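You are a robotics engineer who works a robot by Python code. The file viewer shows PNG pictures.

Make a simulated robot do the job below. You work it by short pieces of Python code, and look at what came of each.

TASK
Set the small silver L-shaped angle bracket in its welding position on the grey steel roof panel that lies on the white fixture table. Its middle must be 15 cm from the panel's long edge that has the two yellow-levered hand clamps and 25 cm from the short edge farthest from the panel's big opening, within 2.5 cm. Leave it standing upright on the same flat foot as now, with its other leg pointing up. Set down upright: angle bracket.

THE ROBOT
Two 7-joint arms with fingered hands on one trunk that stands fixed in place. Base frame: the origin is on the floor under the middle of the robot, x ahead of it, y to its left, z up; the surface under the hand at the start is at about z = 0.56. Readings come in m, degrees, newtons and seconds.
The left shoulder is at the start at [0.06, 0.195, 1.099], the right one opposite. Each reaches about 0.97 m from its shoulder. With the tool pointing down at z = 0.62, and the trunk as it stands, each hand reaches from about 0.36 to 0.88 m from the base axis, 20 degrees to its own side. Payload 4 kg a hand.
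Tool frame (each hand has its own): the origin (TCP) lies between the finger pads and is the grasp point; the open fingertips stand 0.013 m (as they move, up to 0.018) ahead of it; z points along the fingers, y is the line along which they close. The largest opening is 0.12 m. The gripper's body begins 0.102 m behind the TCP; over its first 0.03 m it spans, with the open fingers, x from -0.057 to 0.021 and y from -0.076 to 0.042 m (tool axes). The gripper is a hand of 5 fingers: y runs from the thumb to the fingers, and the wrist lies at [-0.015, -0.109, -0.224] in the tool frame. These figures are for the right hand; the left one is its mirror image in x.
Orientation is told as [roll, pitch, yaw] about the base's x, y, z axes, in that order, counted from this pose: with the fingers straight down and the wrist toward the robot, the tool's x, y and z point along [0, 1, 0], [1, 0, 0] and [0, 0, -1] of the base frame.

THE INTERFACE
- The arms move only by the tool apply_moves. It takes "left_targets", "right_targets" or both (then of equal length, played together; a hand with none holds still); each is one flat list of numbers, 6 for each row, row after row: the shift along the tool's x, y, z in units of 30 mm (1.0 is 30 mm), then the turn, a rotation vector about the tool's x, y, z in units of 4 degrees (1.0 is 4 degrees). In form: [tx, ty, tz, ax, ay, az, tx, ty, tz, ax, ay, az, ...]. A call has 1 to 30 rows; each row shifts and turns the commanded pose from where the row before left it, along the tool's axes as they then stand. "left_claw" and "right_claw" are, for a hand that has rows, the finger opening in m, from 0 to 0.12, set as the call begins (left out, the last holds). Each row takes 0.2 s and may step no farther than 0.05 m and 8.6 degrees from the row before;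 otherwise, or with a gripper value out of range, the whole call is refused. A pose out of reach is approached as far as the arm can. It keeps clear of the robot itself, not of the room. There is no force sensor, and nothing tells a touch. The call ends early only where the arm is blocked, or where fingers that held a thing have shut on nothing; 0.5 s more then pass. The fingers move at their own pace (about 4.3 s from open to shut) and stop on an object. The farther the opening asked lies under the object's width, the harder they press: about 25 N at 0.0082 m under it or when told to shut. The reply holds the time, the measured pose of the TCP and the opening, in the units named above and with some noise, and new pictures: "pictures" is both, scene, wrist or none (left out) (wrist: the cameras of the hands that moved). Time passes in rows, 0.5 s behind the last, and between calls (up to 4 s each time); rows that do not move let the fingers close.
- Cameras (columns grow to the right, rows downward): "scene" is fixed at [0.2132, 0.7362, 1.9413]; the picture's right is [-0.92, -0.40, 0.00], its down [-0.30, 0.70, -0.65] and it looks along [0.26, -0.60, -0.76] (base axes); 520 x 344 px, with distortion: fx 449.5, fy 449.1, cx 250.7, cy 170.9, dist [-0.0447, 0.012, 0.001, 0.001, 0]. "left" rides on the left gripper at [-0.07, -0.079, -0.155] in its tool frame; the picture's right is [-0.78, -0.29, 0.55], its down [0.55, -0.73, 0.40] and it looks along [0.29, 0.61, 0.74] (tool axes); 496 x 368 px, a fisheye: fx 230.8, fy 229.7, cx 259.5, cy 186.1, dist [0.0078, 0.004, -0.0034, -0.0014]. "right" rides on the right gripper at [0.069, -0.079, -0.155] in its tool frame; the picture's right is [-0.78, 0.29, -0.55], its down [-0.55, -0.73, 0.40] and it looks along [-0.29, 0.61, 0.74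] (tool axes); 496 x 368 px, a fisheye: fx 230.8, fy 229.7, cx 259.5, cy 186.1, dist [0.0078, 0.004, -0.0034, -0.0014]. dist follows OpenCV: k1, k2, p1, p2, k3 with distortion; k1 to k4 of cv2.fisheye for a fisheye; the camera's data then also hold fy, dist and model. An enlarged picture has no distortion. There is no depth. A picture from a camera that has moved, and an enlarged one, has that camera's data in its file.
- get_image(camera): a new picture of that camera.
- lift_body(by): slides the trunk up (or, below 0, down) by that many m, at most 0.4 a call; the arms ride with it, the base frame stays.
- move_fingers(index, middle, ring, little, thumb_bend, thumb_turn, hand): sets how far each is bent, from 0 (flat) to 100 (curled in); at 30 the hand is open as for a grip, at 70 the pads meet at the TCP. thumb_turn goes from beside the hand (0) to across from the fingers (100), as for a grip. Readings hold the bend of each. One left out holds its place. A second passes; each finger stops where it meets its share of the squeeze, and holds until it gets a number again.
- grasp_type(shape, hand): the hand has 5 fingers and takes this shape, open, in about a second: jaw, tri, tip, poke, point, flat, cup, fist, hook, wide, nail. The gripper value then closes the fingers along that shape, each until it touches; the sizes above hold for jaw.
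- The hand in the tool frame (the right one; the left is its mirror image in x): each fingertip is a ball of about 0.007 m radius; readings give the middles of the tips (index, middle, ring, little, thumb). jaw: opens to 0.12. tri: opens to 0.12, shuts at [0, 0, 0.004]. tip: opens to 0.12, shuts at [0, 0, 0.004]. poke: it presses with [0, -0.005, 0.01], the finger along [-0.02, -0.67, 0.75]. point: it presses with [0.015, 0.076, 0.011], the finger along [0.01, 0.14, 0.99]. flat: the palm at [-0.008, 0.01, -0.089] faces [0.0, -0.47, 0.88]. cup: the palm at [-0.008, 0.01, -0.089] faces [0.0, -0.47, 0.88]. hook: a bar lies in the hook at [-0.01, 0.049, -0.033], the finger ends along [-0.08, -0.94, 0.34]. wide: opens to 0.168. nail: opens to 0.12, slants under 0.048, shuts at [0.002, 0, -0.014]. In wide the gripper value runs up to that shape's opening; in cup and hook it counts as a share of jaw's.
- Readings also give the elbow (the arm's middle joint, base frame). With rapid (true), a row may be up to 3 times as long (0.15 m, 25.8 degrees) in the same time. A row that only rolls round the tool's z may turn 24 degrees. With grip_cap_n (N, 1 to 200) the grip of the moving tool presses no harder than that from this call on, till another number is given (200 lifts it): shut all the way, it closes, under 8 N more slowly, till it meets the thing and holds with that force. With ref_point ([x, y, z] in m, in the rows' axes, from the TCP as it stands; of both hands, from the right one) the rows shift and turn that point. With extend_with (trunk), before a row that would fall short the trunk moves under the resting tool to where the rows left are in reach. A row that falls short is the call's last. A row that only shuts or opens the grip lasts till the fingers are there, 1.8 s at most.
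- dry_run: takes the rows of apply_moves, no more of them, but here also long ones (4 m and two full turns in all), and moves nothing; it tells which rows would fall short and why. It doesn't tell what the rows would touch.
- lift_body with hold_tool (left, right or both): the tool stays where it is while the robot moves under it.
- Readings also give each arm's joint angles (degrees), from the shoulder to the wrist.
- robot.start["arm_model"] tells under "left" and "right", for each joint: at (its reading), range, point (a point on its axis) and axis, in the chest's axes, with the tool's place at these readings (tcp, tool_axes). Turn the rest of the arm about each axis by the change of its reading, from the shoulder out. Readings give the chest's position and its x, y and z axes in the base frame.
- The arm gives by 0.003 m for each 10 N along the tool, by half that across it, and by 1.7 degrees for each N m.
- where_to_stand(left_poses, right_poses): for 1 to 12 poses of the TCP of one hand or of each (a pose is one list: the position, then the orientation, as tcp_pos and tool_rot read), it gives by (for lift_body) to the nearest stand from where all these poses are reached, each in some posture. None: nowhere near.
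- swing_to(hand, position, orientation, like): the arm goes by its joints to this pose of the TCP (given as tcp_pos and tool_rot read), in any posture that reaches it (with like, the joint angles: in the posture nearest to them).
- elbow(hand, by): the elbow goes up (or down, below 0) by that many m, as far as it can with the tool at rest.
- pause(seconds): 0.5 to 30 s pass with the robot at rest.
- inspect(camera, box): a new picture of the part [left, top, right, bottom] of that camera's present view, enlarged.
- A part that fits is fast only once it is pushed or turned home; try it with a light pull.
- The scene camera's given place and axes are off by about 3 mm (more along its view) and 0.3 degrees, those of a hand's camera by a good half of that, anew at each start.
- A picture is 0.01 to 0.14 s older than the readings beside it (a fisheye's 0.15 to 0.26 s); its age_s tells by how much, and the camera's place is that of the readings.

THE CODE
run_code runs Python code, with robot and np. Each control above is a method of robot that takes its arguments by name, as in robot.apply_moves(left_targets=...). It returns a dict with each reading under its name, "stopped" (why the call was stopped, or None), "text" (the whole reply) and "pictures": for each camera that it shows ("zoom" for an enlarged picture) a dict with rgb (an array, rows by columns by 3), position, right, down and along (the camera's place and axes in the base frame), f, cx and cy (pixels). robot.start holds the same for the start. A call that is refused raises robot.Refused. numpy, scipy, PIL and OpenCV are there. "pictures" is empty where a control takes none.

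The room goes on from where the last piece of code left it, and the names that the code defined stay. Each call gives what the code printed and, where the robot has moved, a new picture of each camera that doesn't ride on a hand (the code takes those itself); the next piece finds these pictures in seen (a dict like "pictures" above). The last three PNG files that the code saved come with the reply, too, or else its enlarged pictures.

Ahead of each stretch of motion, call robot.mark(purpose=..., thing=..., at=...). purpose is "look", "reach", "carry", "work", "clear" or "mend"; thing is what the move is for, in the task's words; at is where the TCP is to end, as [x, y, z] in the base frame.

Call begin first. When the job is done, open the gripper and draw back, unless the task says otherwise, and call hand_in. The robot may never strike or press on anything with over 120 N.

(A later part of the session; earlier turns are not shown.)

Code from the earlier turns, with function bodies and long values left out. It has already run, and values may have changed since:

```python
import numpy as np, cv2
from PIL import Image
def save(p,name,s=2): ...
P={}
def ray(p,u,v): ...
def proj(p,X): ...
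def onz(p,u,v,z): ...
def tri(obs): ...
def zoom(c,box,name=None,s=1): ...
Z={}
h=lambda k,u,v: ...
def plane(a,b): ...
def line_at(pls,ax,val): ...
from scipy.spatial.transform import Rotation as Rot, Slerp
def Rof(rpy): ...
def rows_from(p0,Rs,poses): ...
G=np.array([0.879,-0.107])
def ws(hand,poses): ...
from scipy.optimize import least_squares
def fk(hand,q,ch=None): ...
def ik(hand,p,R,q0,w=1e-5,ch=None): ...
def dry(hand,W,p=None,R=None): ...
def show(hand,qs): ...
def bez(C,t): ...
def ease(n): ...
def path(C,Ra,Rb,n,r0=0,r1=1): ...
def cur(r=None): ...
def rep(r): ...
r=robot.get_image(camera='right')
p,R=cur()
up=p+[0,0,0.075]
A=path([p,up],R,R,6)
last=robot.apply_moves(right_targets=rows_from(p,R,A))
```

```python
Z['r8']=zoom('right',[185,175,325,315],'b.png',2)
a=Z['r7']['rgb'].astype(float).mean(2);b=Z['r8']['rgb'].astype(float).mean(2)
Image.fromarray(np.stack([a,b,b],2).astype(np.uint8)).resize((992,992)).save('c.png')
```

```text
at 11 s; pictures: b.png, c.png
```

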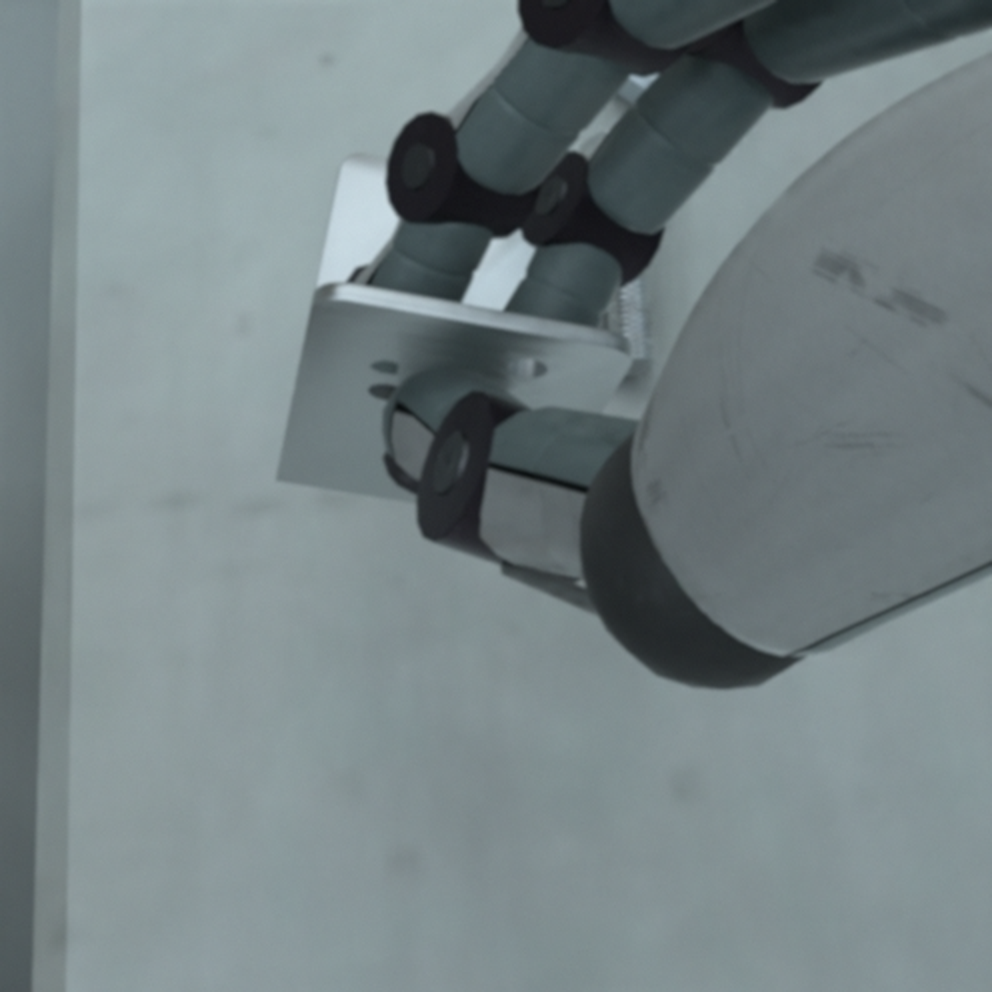

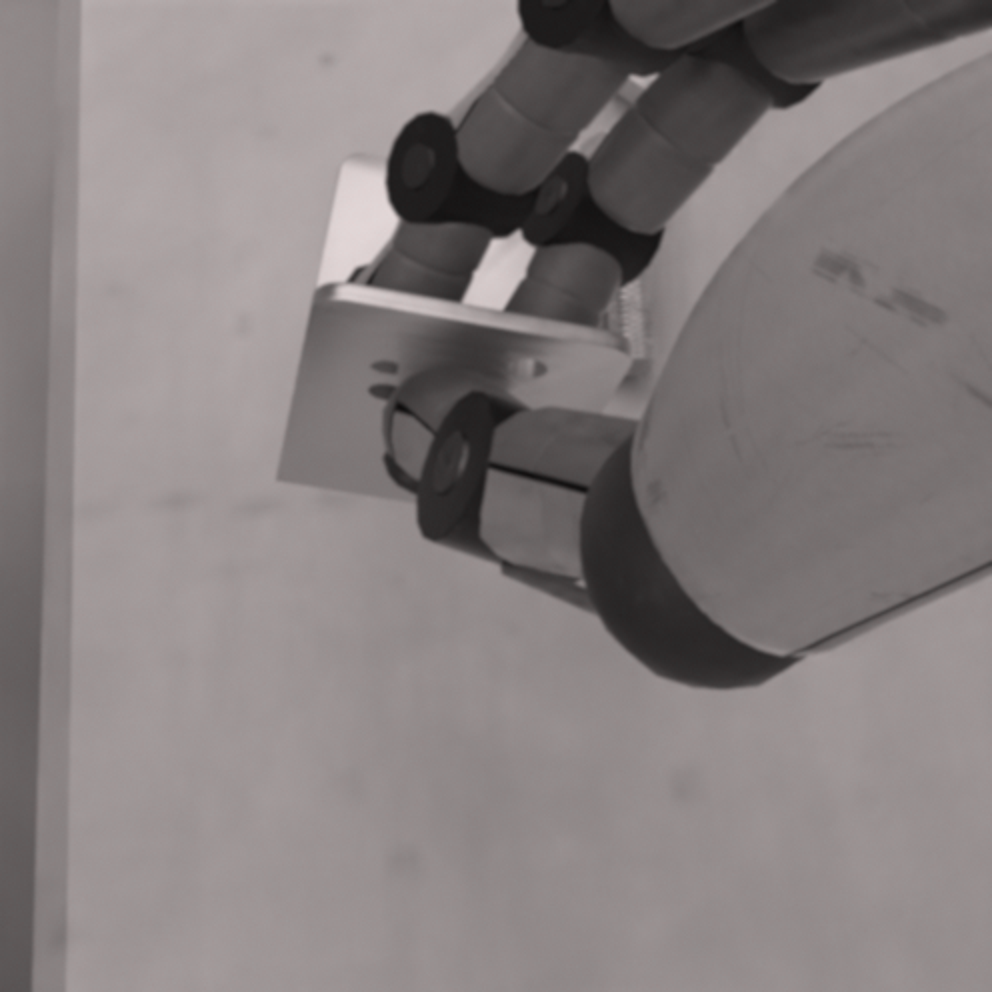

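```python
MOD=dict(A=[0.0494,-0.0088,0.002],B=[0.0212,-0.0088,0.002],C=[0.0355,0.0072,0.002],F1=[0.0575,-0.0195,0.001],F2=[0.0575,0.0195,0.001],
 T1=[0.0,-0.019,0.059],T2=[0.0,0.019,0.059],H1=[-0.001,-0.02,0],H2=[-0.001,0.02,0])
def fit(obs,x0,sig=0.002):
    cams=sorted(set(k for k,*_ in obs))
    def f(x):
        Rb=Rot.from_euler('xyz',x[3:6],degrees=True).as_matrix();res=[]
        for k,n,u,v in obs:
            o,d=ray(*h(k,u,v));i=cams.index(k);X=x[:3]+Rb@np.array(MOD[n])-o-x[6+3*i:9+3*i];res+=list((X-d*(d@X))/0.0005)
        for i,k in enumerate(cams): res+=list(x[6+3*i:9+3*i]/(0.001 if k[0]=='r' else 0.003))
        return np.array(res)
    s=least_squares(f,np.r_[x0,np.zeros(3*len(cams))],x_scale=np.r_[[.001]*3,[1]*3,[.001]*3*len(cams)]);return s.x,np.sqrt(np.mean(s.fun**2))
obs=[('s8','A',501,554),('s8','B',565,480),('s8','C',579,551),('s8','F1',449,555),('s8','F2',561,636),('s8','T1',576,296),('s8','T2',692,371),('s8','H2',697,478),
('l8','A',271,402),('l8','C',352,464),('l8','F1',223,358),('l8','F2',286,509),('l8','T2',569,548),
('r7','T2',322,287),('r7','T1',630,347),('r7','H2',277,479),('r7','F2',345,153)]
x,e=fit(obs,[0.435,0.118,0.633,0,0,73]);print(x,e)
last=robot.pause(seconds=1.0);rep(last)
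Z['r8']=zoom('right',[185,175,325,315])
a=Z['r7']['rgb'].astype(float).mean(2);b=Z['r8']['rgb'].astype(float).mean(2)
Image.fromarray(np.stack([a,b,b],2).astype(np.uint8)).resize((992,992)).save('c.png')
```

```text
[ 0.4313  0.1198  0.6385  3.037  -0.1576 75.0186  0.0005  0.0021  0.0002
 -0.0003 -0.     -0.0001  0.0021 -0.002   0.0006] 0.5733801430911543
t: 12.4
right_tcp_pos: [0.4373, 0.118, 0.6789]
right_tool_rot: [24.9, -0.2, 63.2]
right_width: 0.0
right_shape: tri
right_bend: [70.0, 70.0, 100.0, 100.0, 70.0, 100.0]
right_fingertips: [[0.0136, 0.001, 0.0035], [-0.0109, 0.0063, 0.0053], [-0.024, -0.0066, -0.078], [-0.0377, -0.0057, -0.0832], [0.0012, -0.0075, 0.0037]]
right_joint angles: [17.4, 76.4, 24.9, 111.7, -125.4, 1.3, 61.0]
right_elbow: [0.397, -0.2933, 1.1135]
trunk travel left (down, up): [-0.521, 0.069]
chest position: [0.0025, 0.0006, 1.0987]
chest axes: [[1.0, 0.0, -0.0022], [0.0, 1.0, -0.0004], [0.0022, 0.0004, 1.0]] None
at 12 s; pictures: scene, c.png
```

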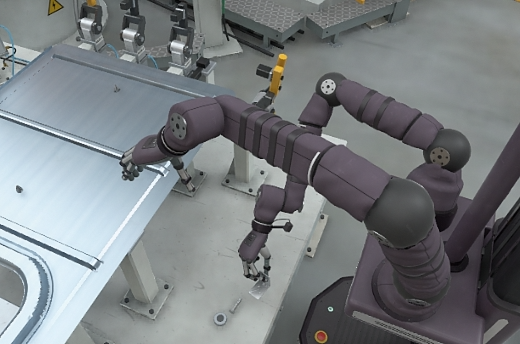

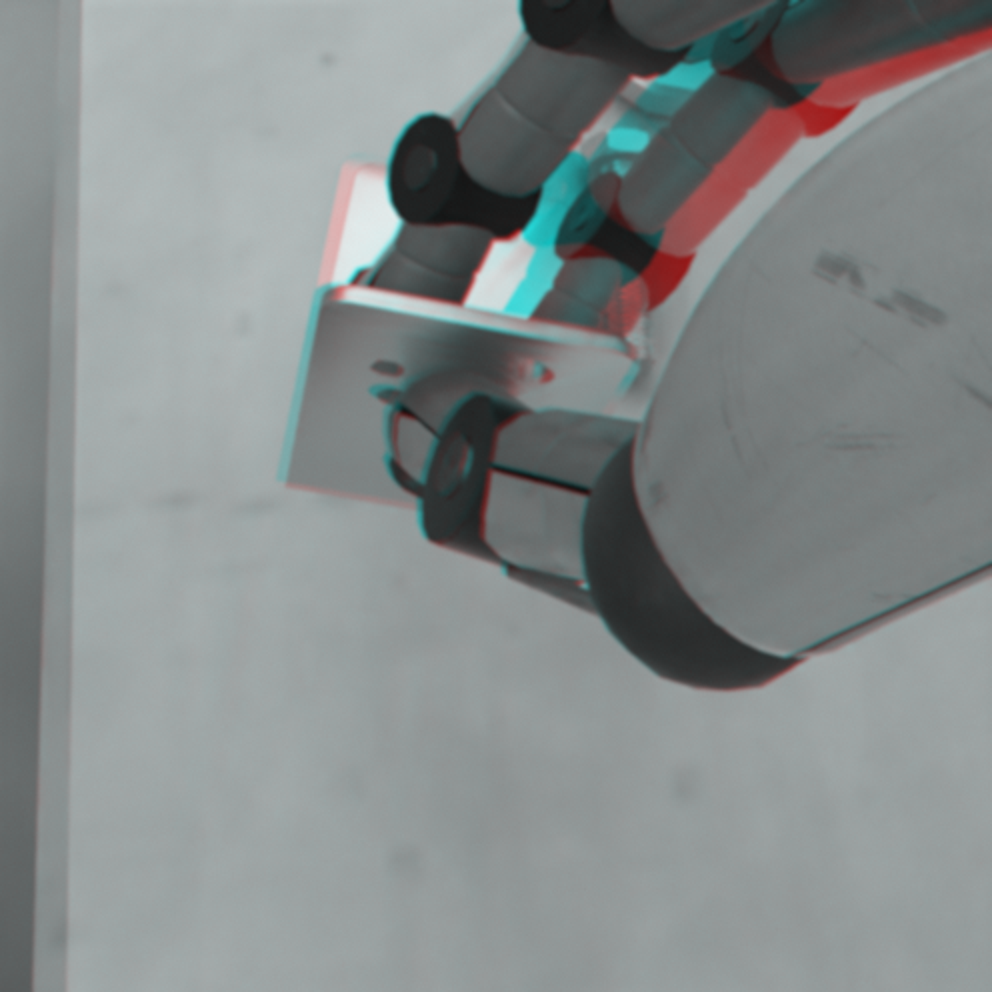

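```python
def diff(k1,k2,name='c.png'):
    a=Z[k1]['rgb'].astype(float).mean(2);b=Z[k2]['rgb'].astype(float).mean(2)
    Image.fromarray(np.stack([a,b,b],2).astype(np.uint8)).resize((992,992)).save(name)
last=robot.pause(seconds=1.0);print(last['right_fingertips'])
Z['r9']=zoom('right',[185,175,325,315],'b.png',2);diff('r8','r9')
Z['l9']=zoom('left',[395,290,455,340],'a.png',2)
```

```text
[[0.0127, 0.0018, 0.005], [-0.0048, 0.0061, 0.005], [-0.024, -0.0066, -0.078], [-0.0377, -0.0057, -0.0832], [-0.0003, -0.007, 0.0042]]
at 13 s; pictures: scene, b.png, c.png, a.png
```

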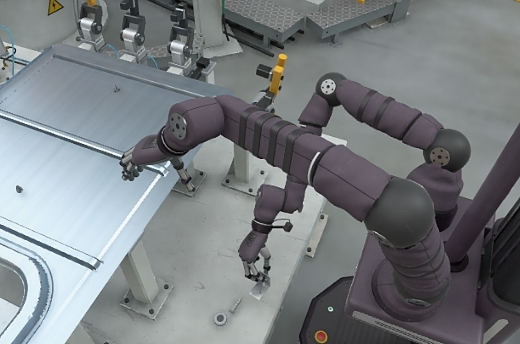

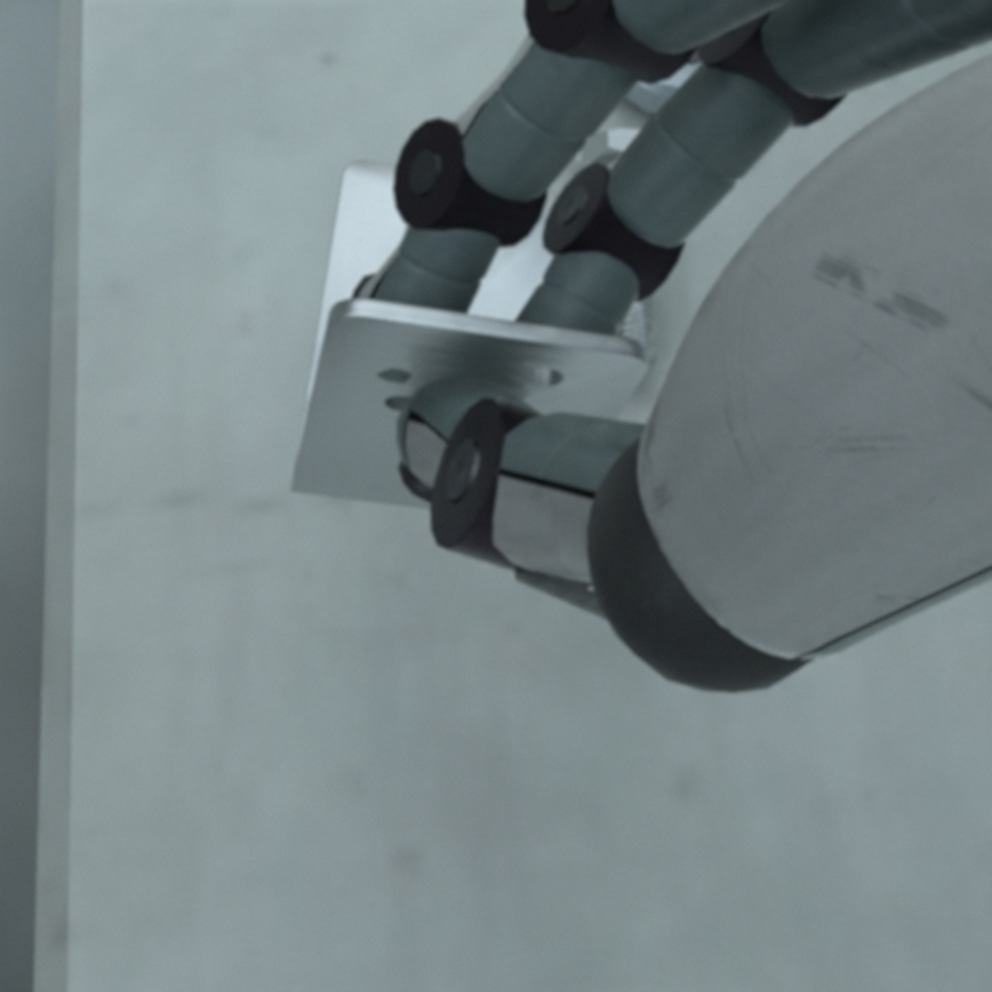

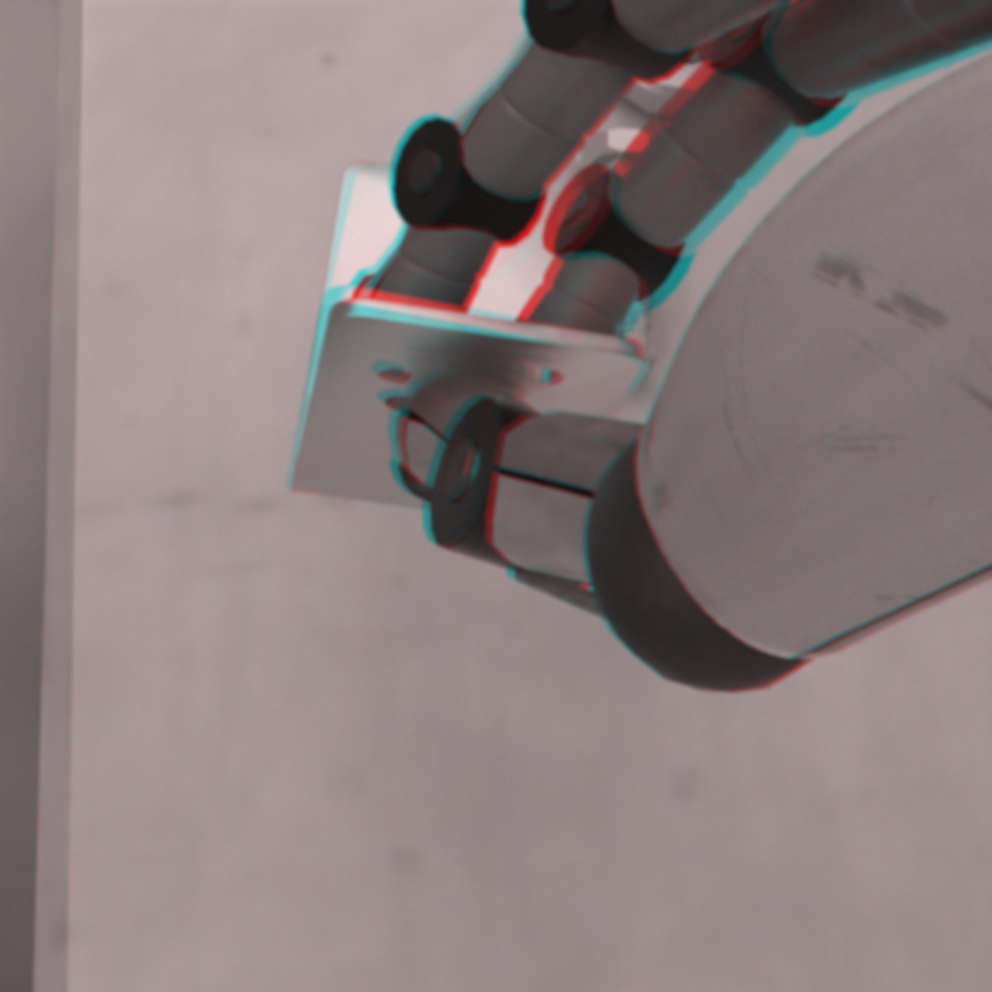

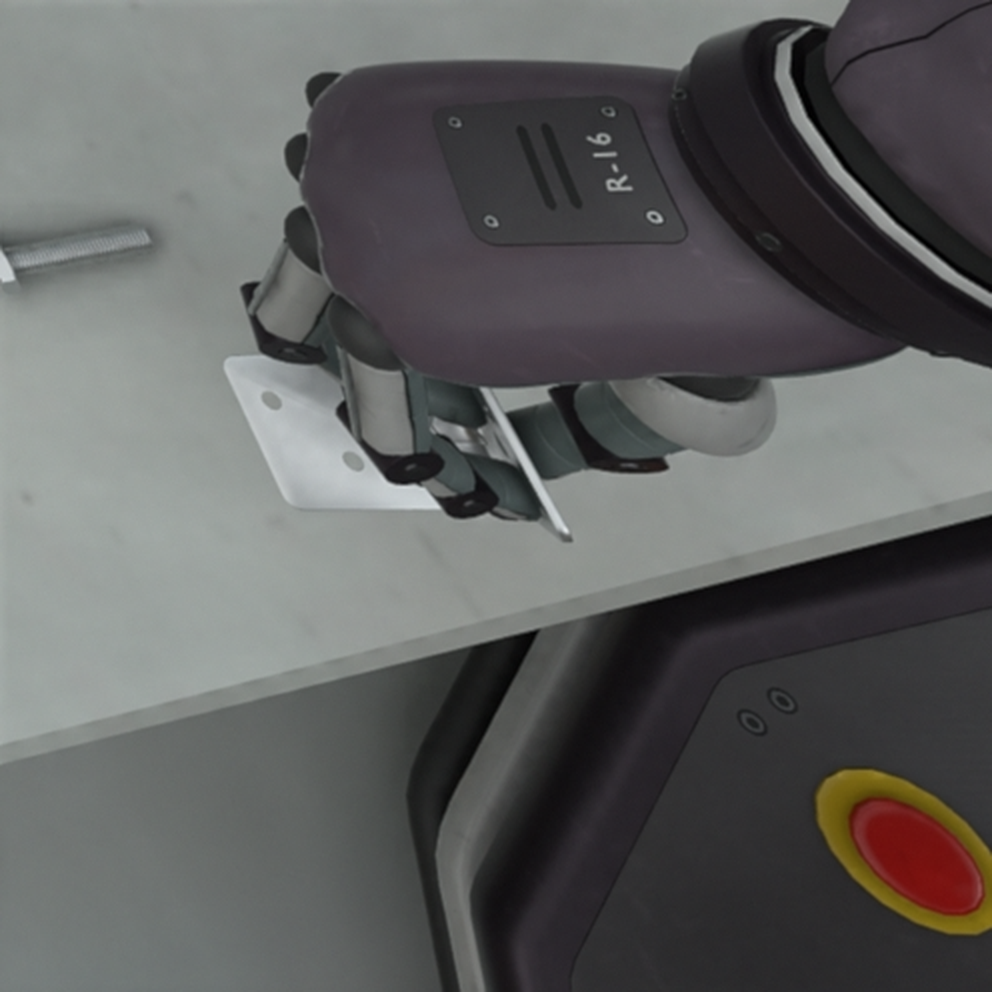

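```python
p,R=cur()
Rb=Rot.from_euler('xyz',x[3:6],degrees=True).as_matrix()
mid_t=R.T@(x[:3]+Rb@[0.026,0,0]-p)
Rp=Rof([22,0,-40]);q=np.r_[G,0.955+0.035]-Rp@mid_t;print(q)
A=path([p,[0.46,0.11,1.0],[0.55,0.05,1.13],q],R,Rp,25)
rows=rows_from(p,R,A)
M=np.array(rows).reshape(-1,6);print(np.linalg.norm(M[:,:3],axis=1).max()*0.03,np.linalg.norm(M[:,3:],axis=1).max()*4)
d=robot.dry_run(right_targets=rows_from(p,R,A+[(q-[0,0,0.04],Rp)]))['text'];print(d[:200])
assert d.startswith('every')
robot.mark(purpose='carry',thing='angle bracket',at=[float(q[0]),float(q[1]),0.997])
last=robot.apply_moves(right_targets=rows);rep(last)
Z['r10']=zoom('right',[185,175,325,315],'b.png',2)
def zat(c,X,w,hh,name):
    u,v=proj(P[c],X)[0];return zoom(c,[int(u-w),int(v-hh),int(u+w),int(v+hh)],name,2)
Z['s10']=zat('scene',[0.87,-0.105,1.0],42,28,'c.png')
Z['l10']=zat('left',[0.87,-0.105,1.0],30,30,'a.png')
```

```text
[ 0.8544 -0.0987  1.0309]
0.03864705955141265 5.469269467274618
every row is in reach
right fingertips at the last pose, as now bent (base frame): [[0.864, -0.09, 0.993], [0.857, -0.104, 0.986], [0.816, -0.134, 1.055], [0.807, -0.145, 1.056], [0.85, -0.092, 0.988]
t: 19.1
right_tcp_pos: [0.8564, -0.0979, 1.0325]
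right_tool_rot: [21.8, 0.0, -39.7]
right_width: 0.0016
right_shape: tri
right_bend: [72.0, 71.0, 99.0, 100.0, 77.0, 96.0]
right_fingertips: [[0.0023, -0.0062, 0.0065], [-0.0085, 0.003, 0.0044], [-0.0236, -0.0089, -0.073], [-0.0386, -0.0089, -0.0791], [0.0144, 0.0018, -0.0052]]
right_joint angles: [10.2, 61.0, 47.6, 67.0, -98.6, 60.2, 100.8]
right_elbow: [0.3801, -0.2702, 1.229]
right joints allow a turn about the tool's z of: [30.0, -100.0]
trunk travel left (down, up): [-0.521, 0.069]
chest position: [0.0029, 0.0005, 1.0984]
chest axes: [[1.0, 0.0, -0.0025], [0.0, 1.0, -0.0003], [0.0025, 0.0003, 1.0]] None
at 20 s; pictures: scene, b.png, c.png, a.png
```

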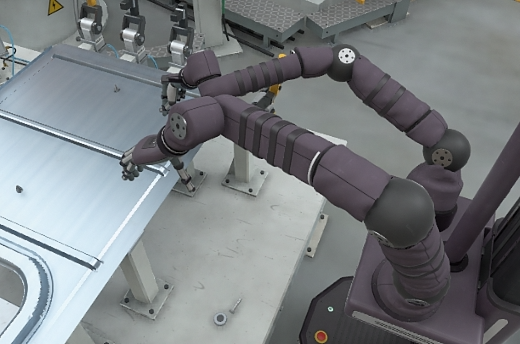

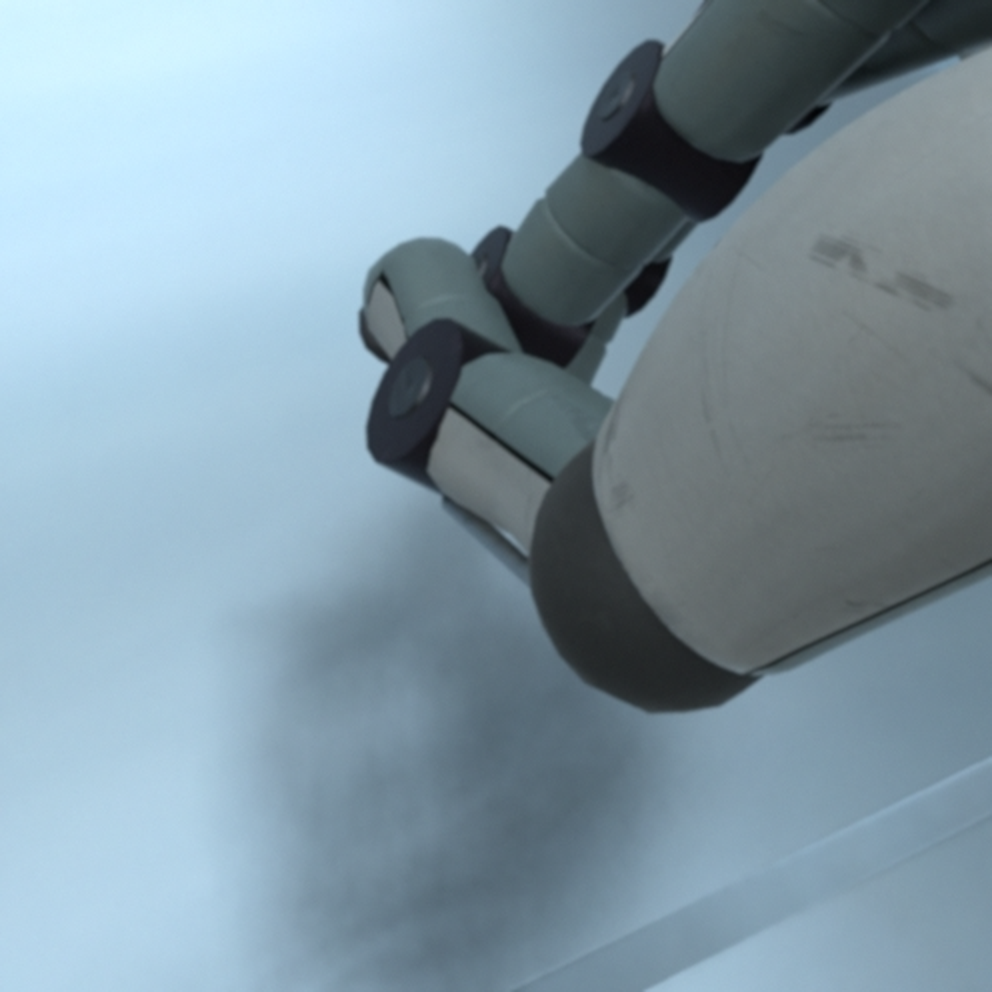

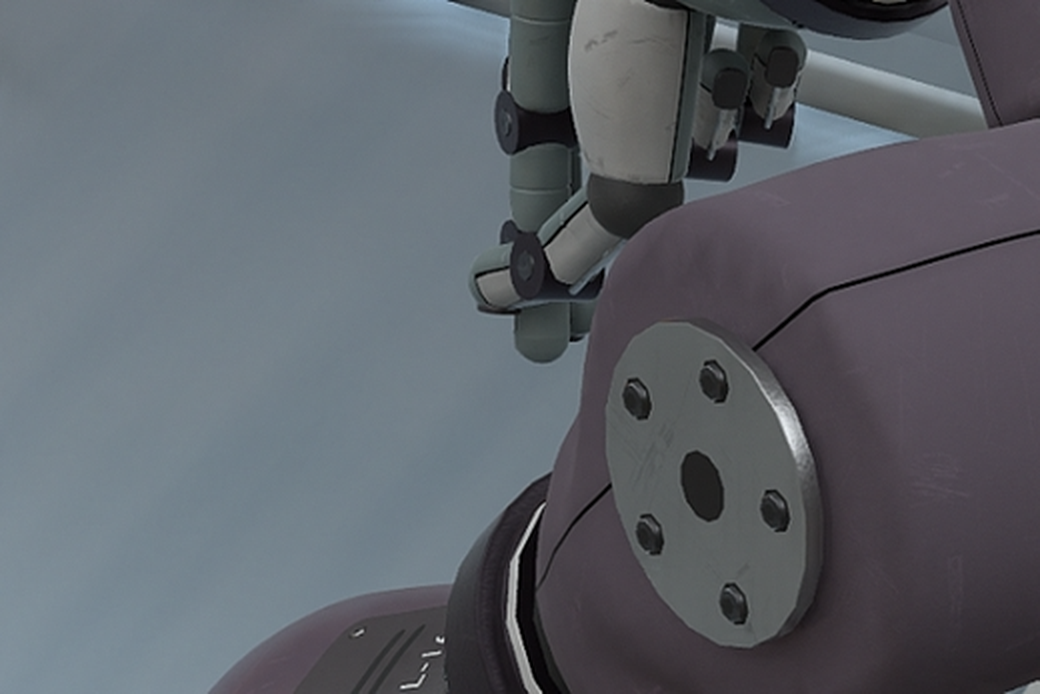

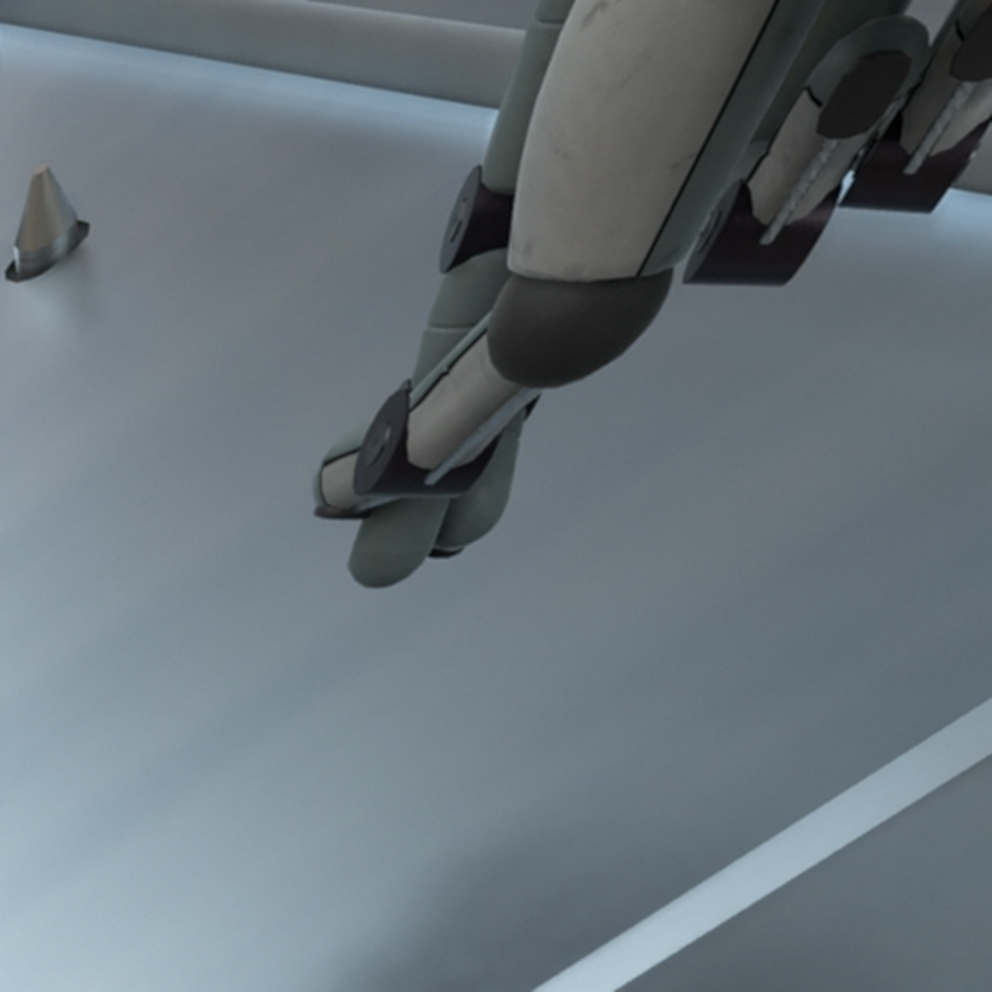

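```python
for c in ['scene','left','right']:
    P[c]=robot.get_image(camera=c)['pictures'][c];save(P[c],c+'.png',2.5)
```

```text
at 20 s; pictures: scene.png, left.png, right.png
```

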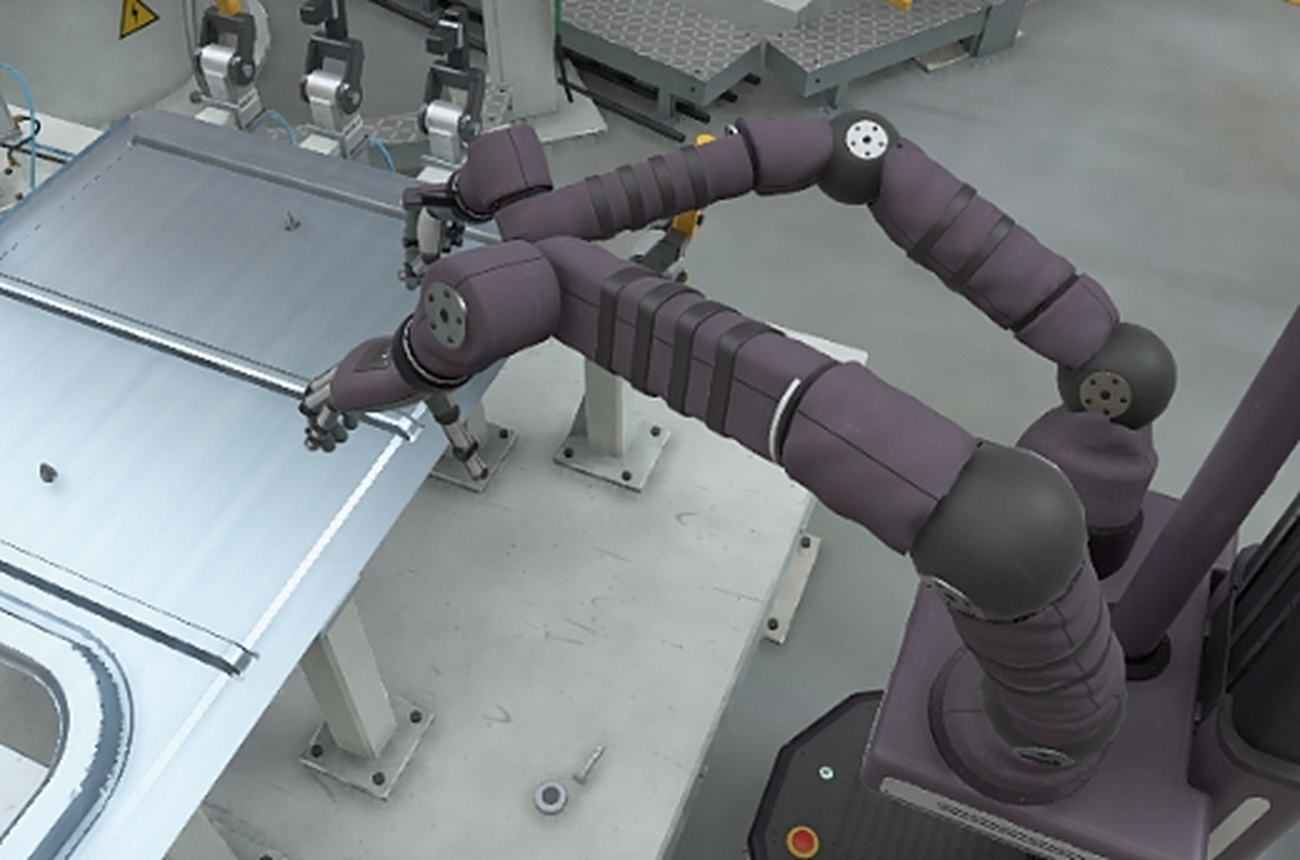

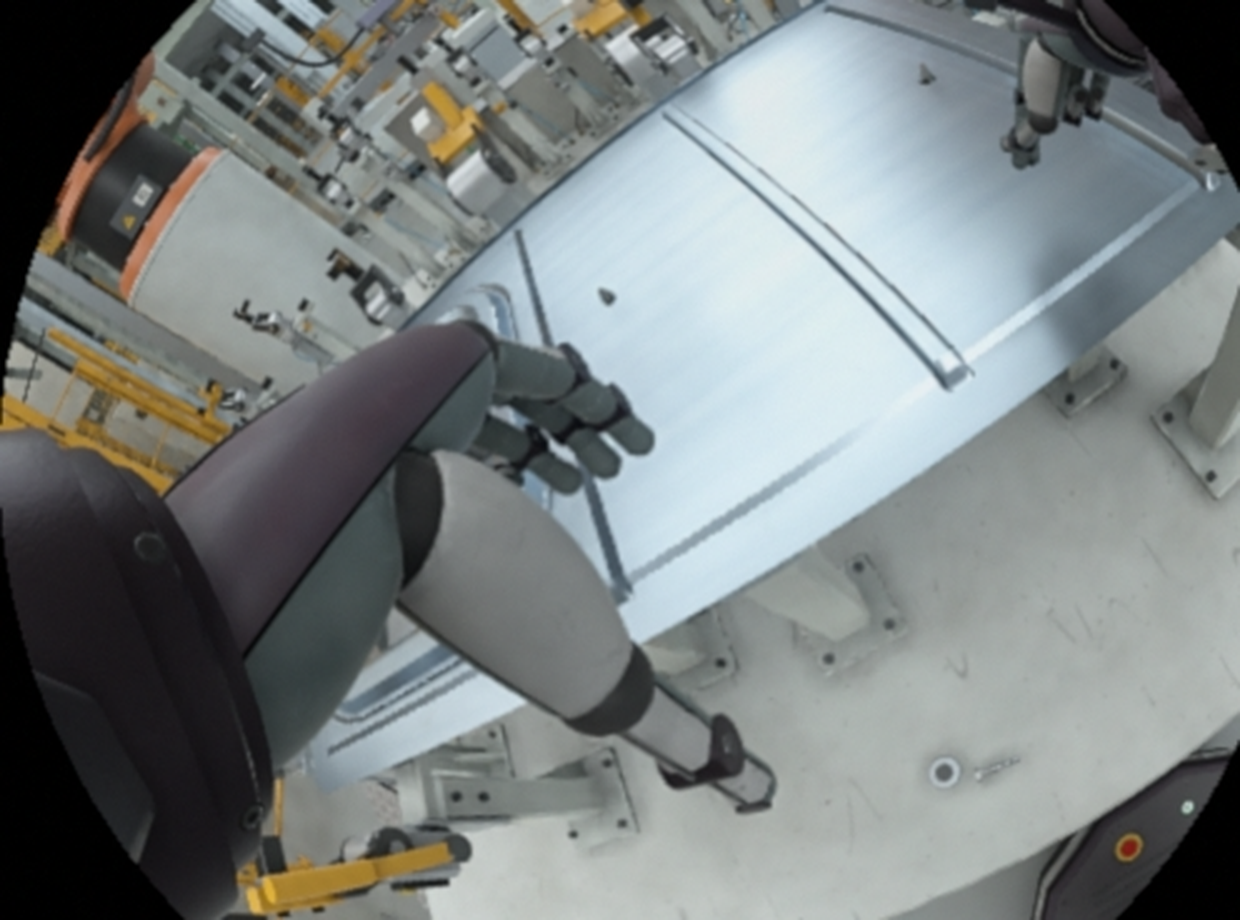

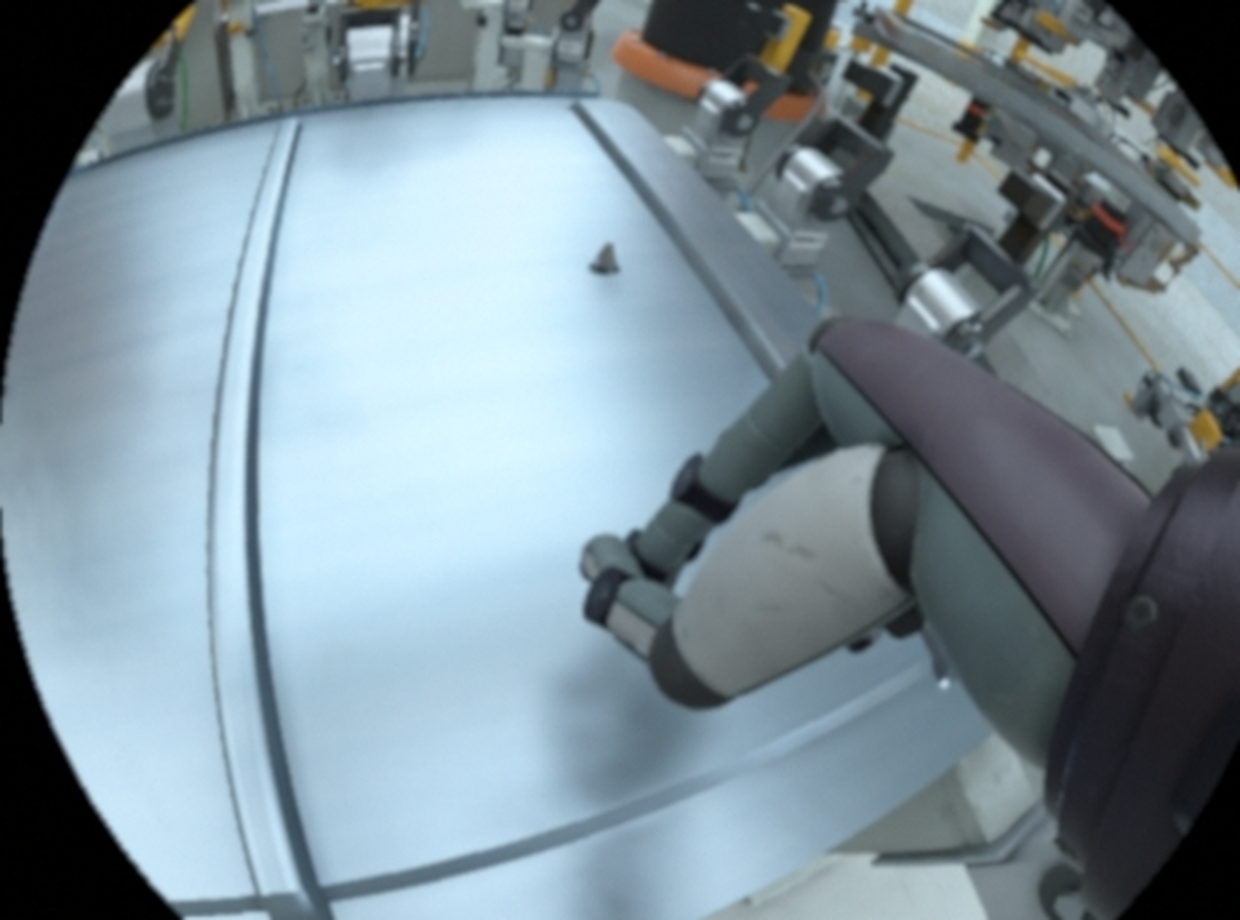

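```python
Z['l11']=zoom('left',[456,44,496,84],'a.png',2)
Z['r11']=zoom('right',[330,220,430,320],'b.png',2)
Z['s11']=zoom('scene',[170,60,290,140],'c.png',2)
```

```text
at 20 s; pictures: a.png, b.png, c.png
```

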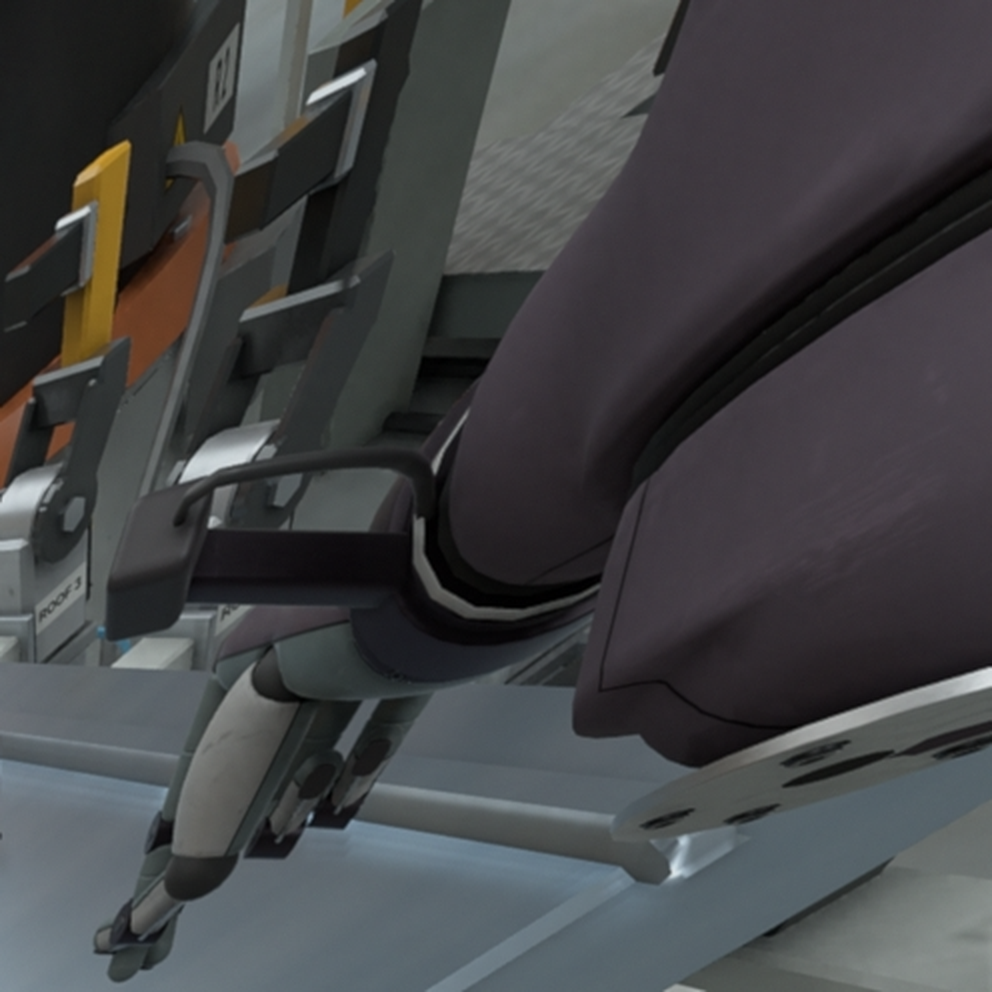

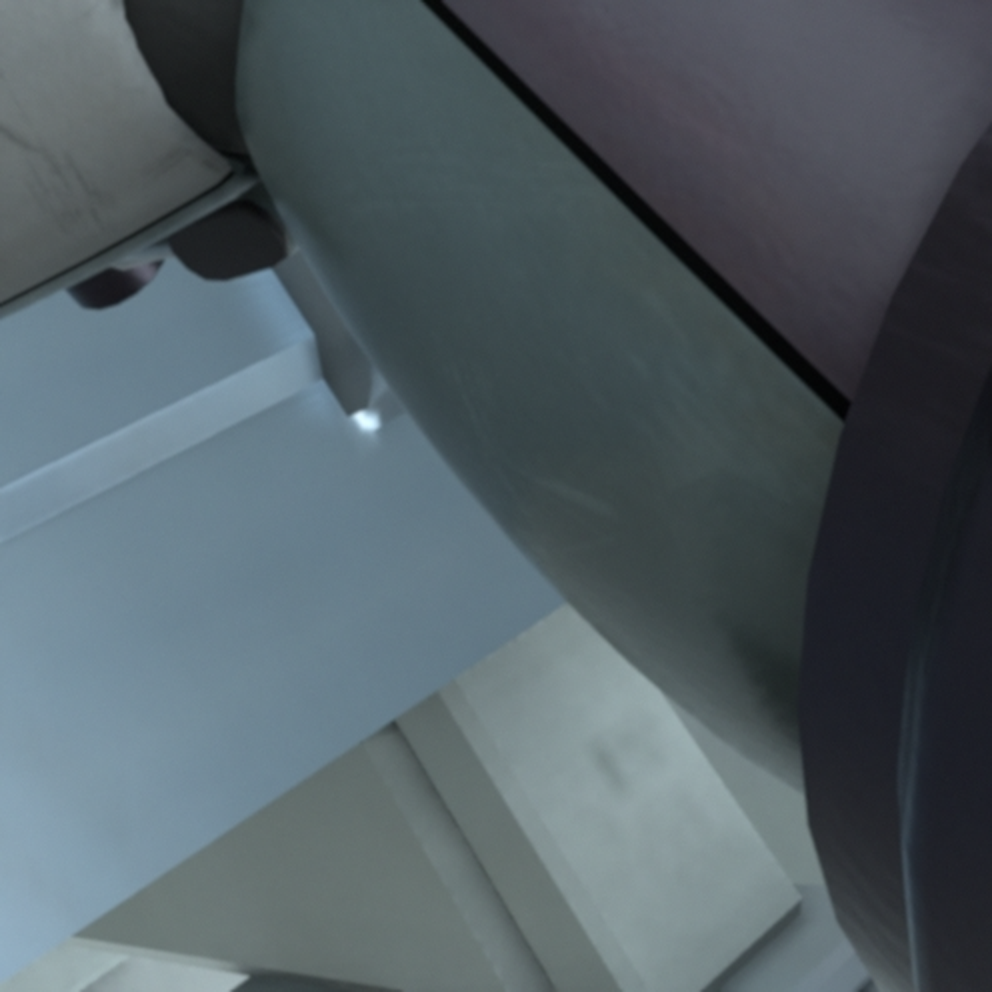

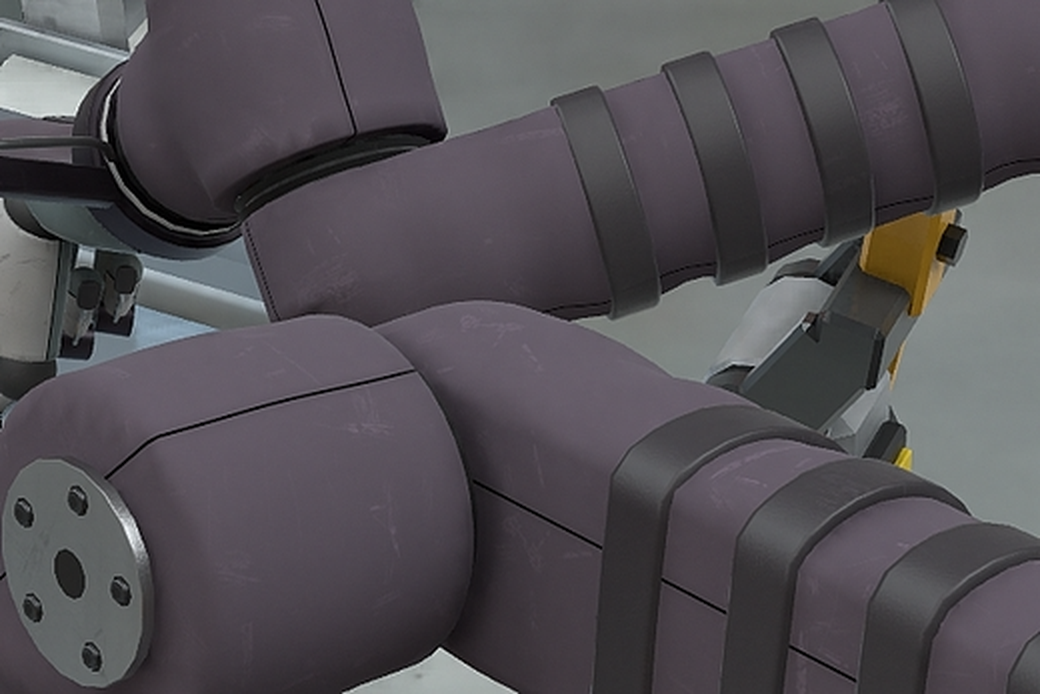

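```python
a=robot.start['pictures']['scene']['rgb'].astype(float).mean(2);b=P['scene']['rgb'].astype(float).mean(2)
Image.fromarray(np.clip(128+3*(b*np.median(a/np.maximum(b,1))-a),0,255).astype(np.uint8)).resize((1300,860)).save('a.png')
Z['l12']=zoom('left',[380,110,496,260],'b.png',2)
Z['l13']=zoom('left',[380,252,496,368],'c.png',2)
```

```text
at 20 s; pictures: a.png, b.png, c.png
```

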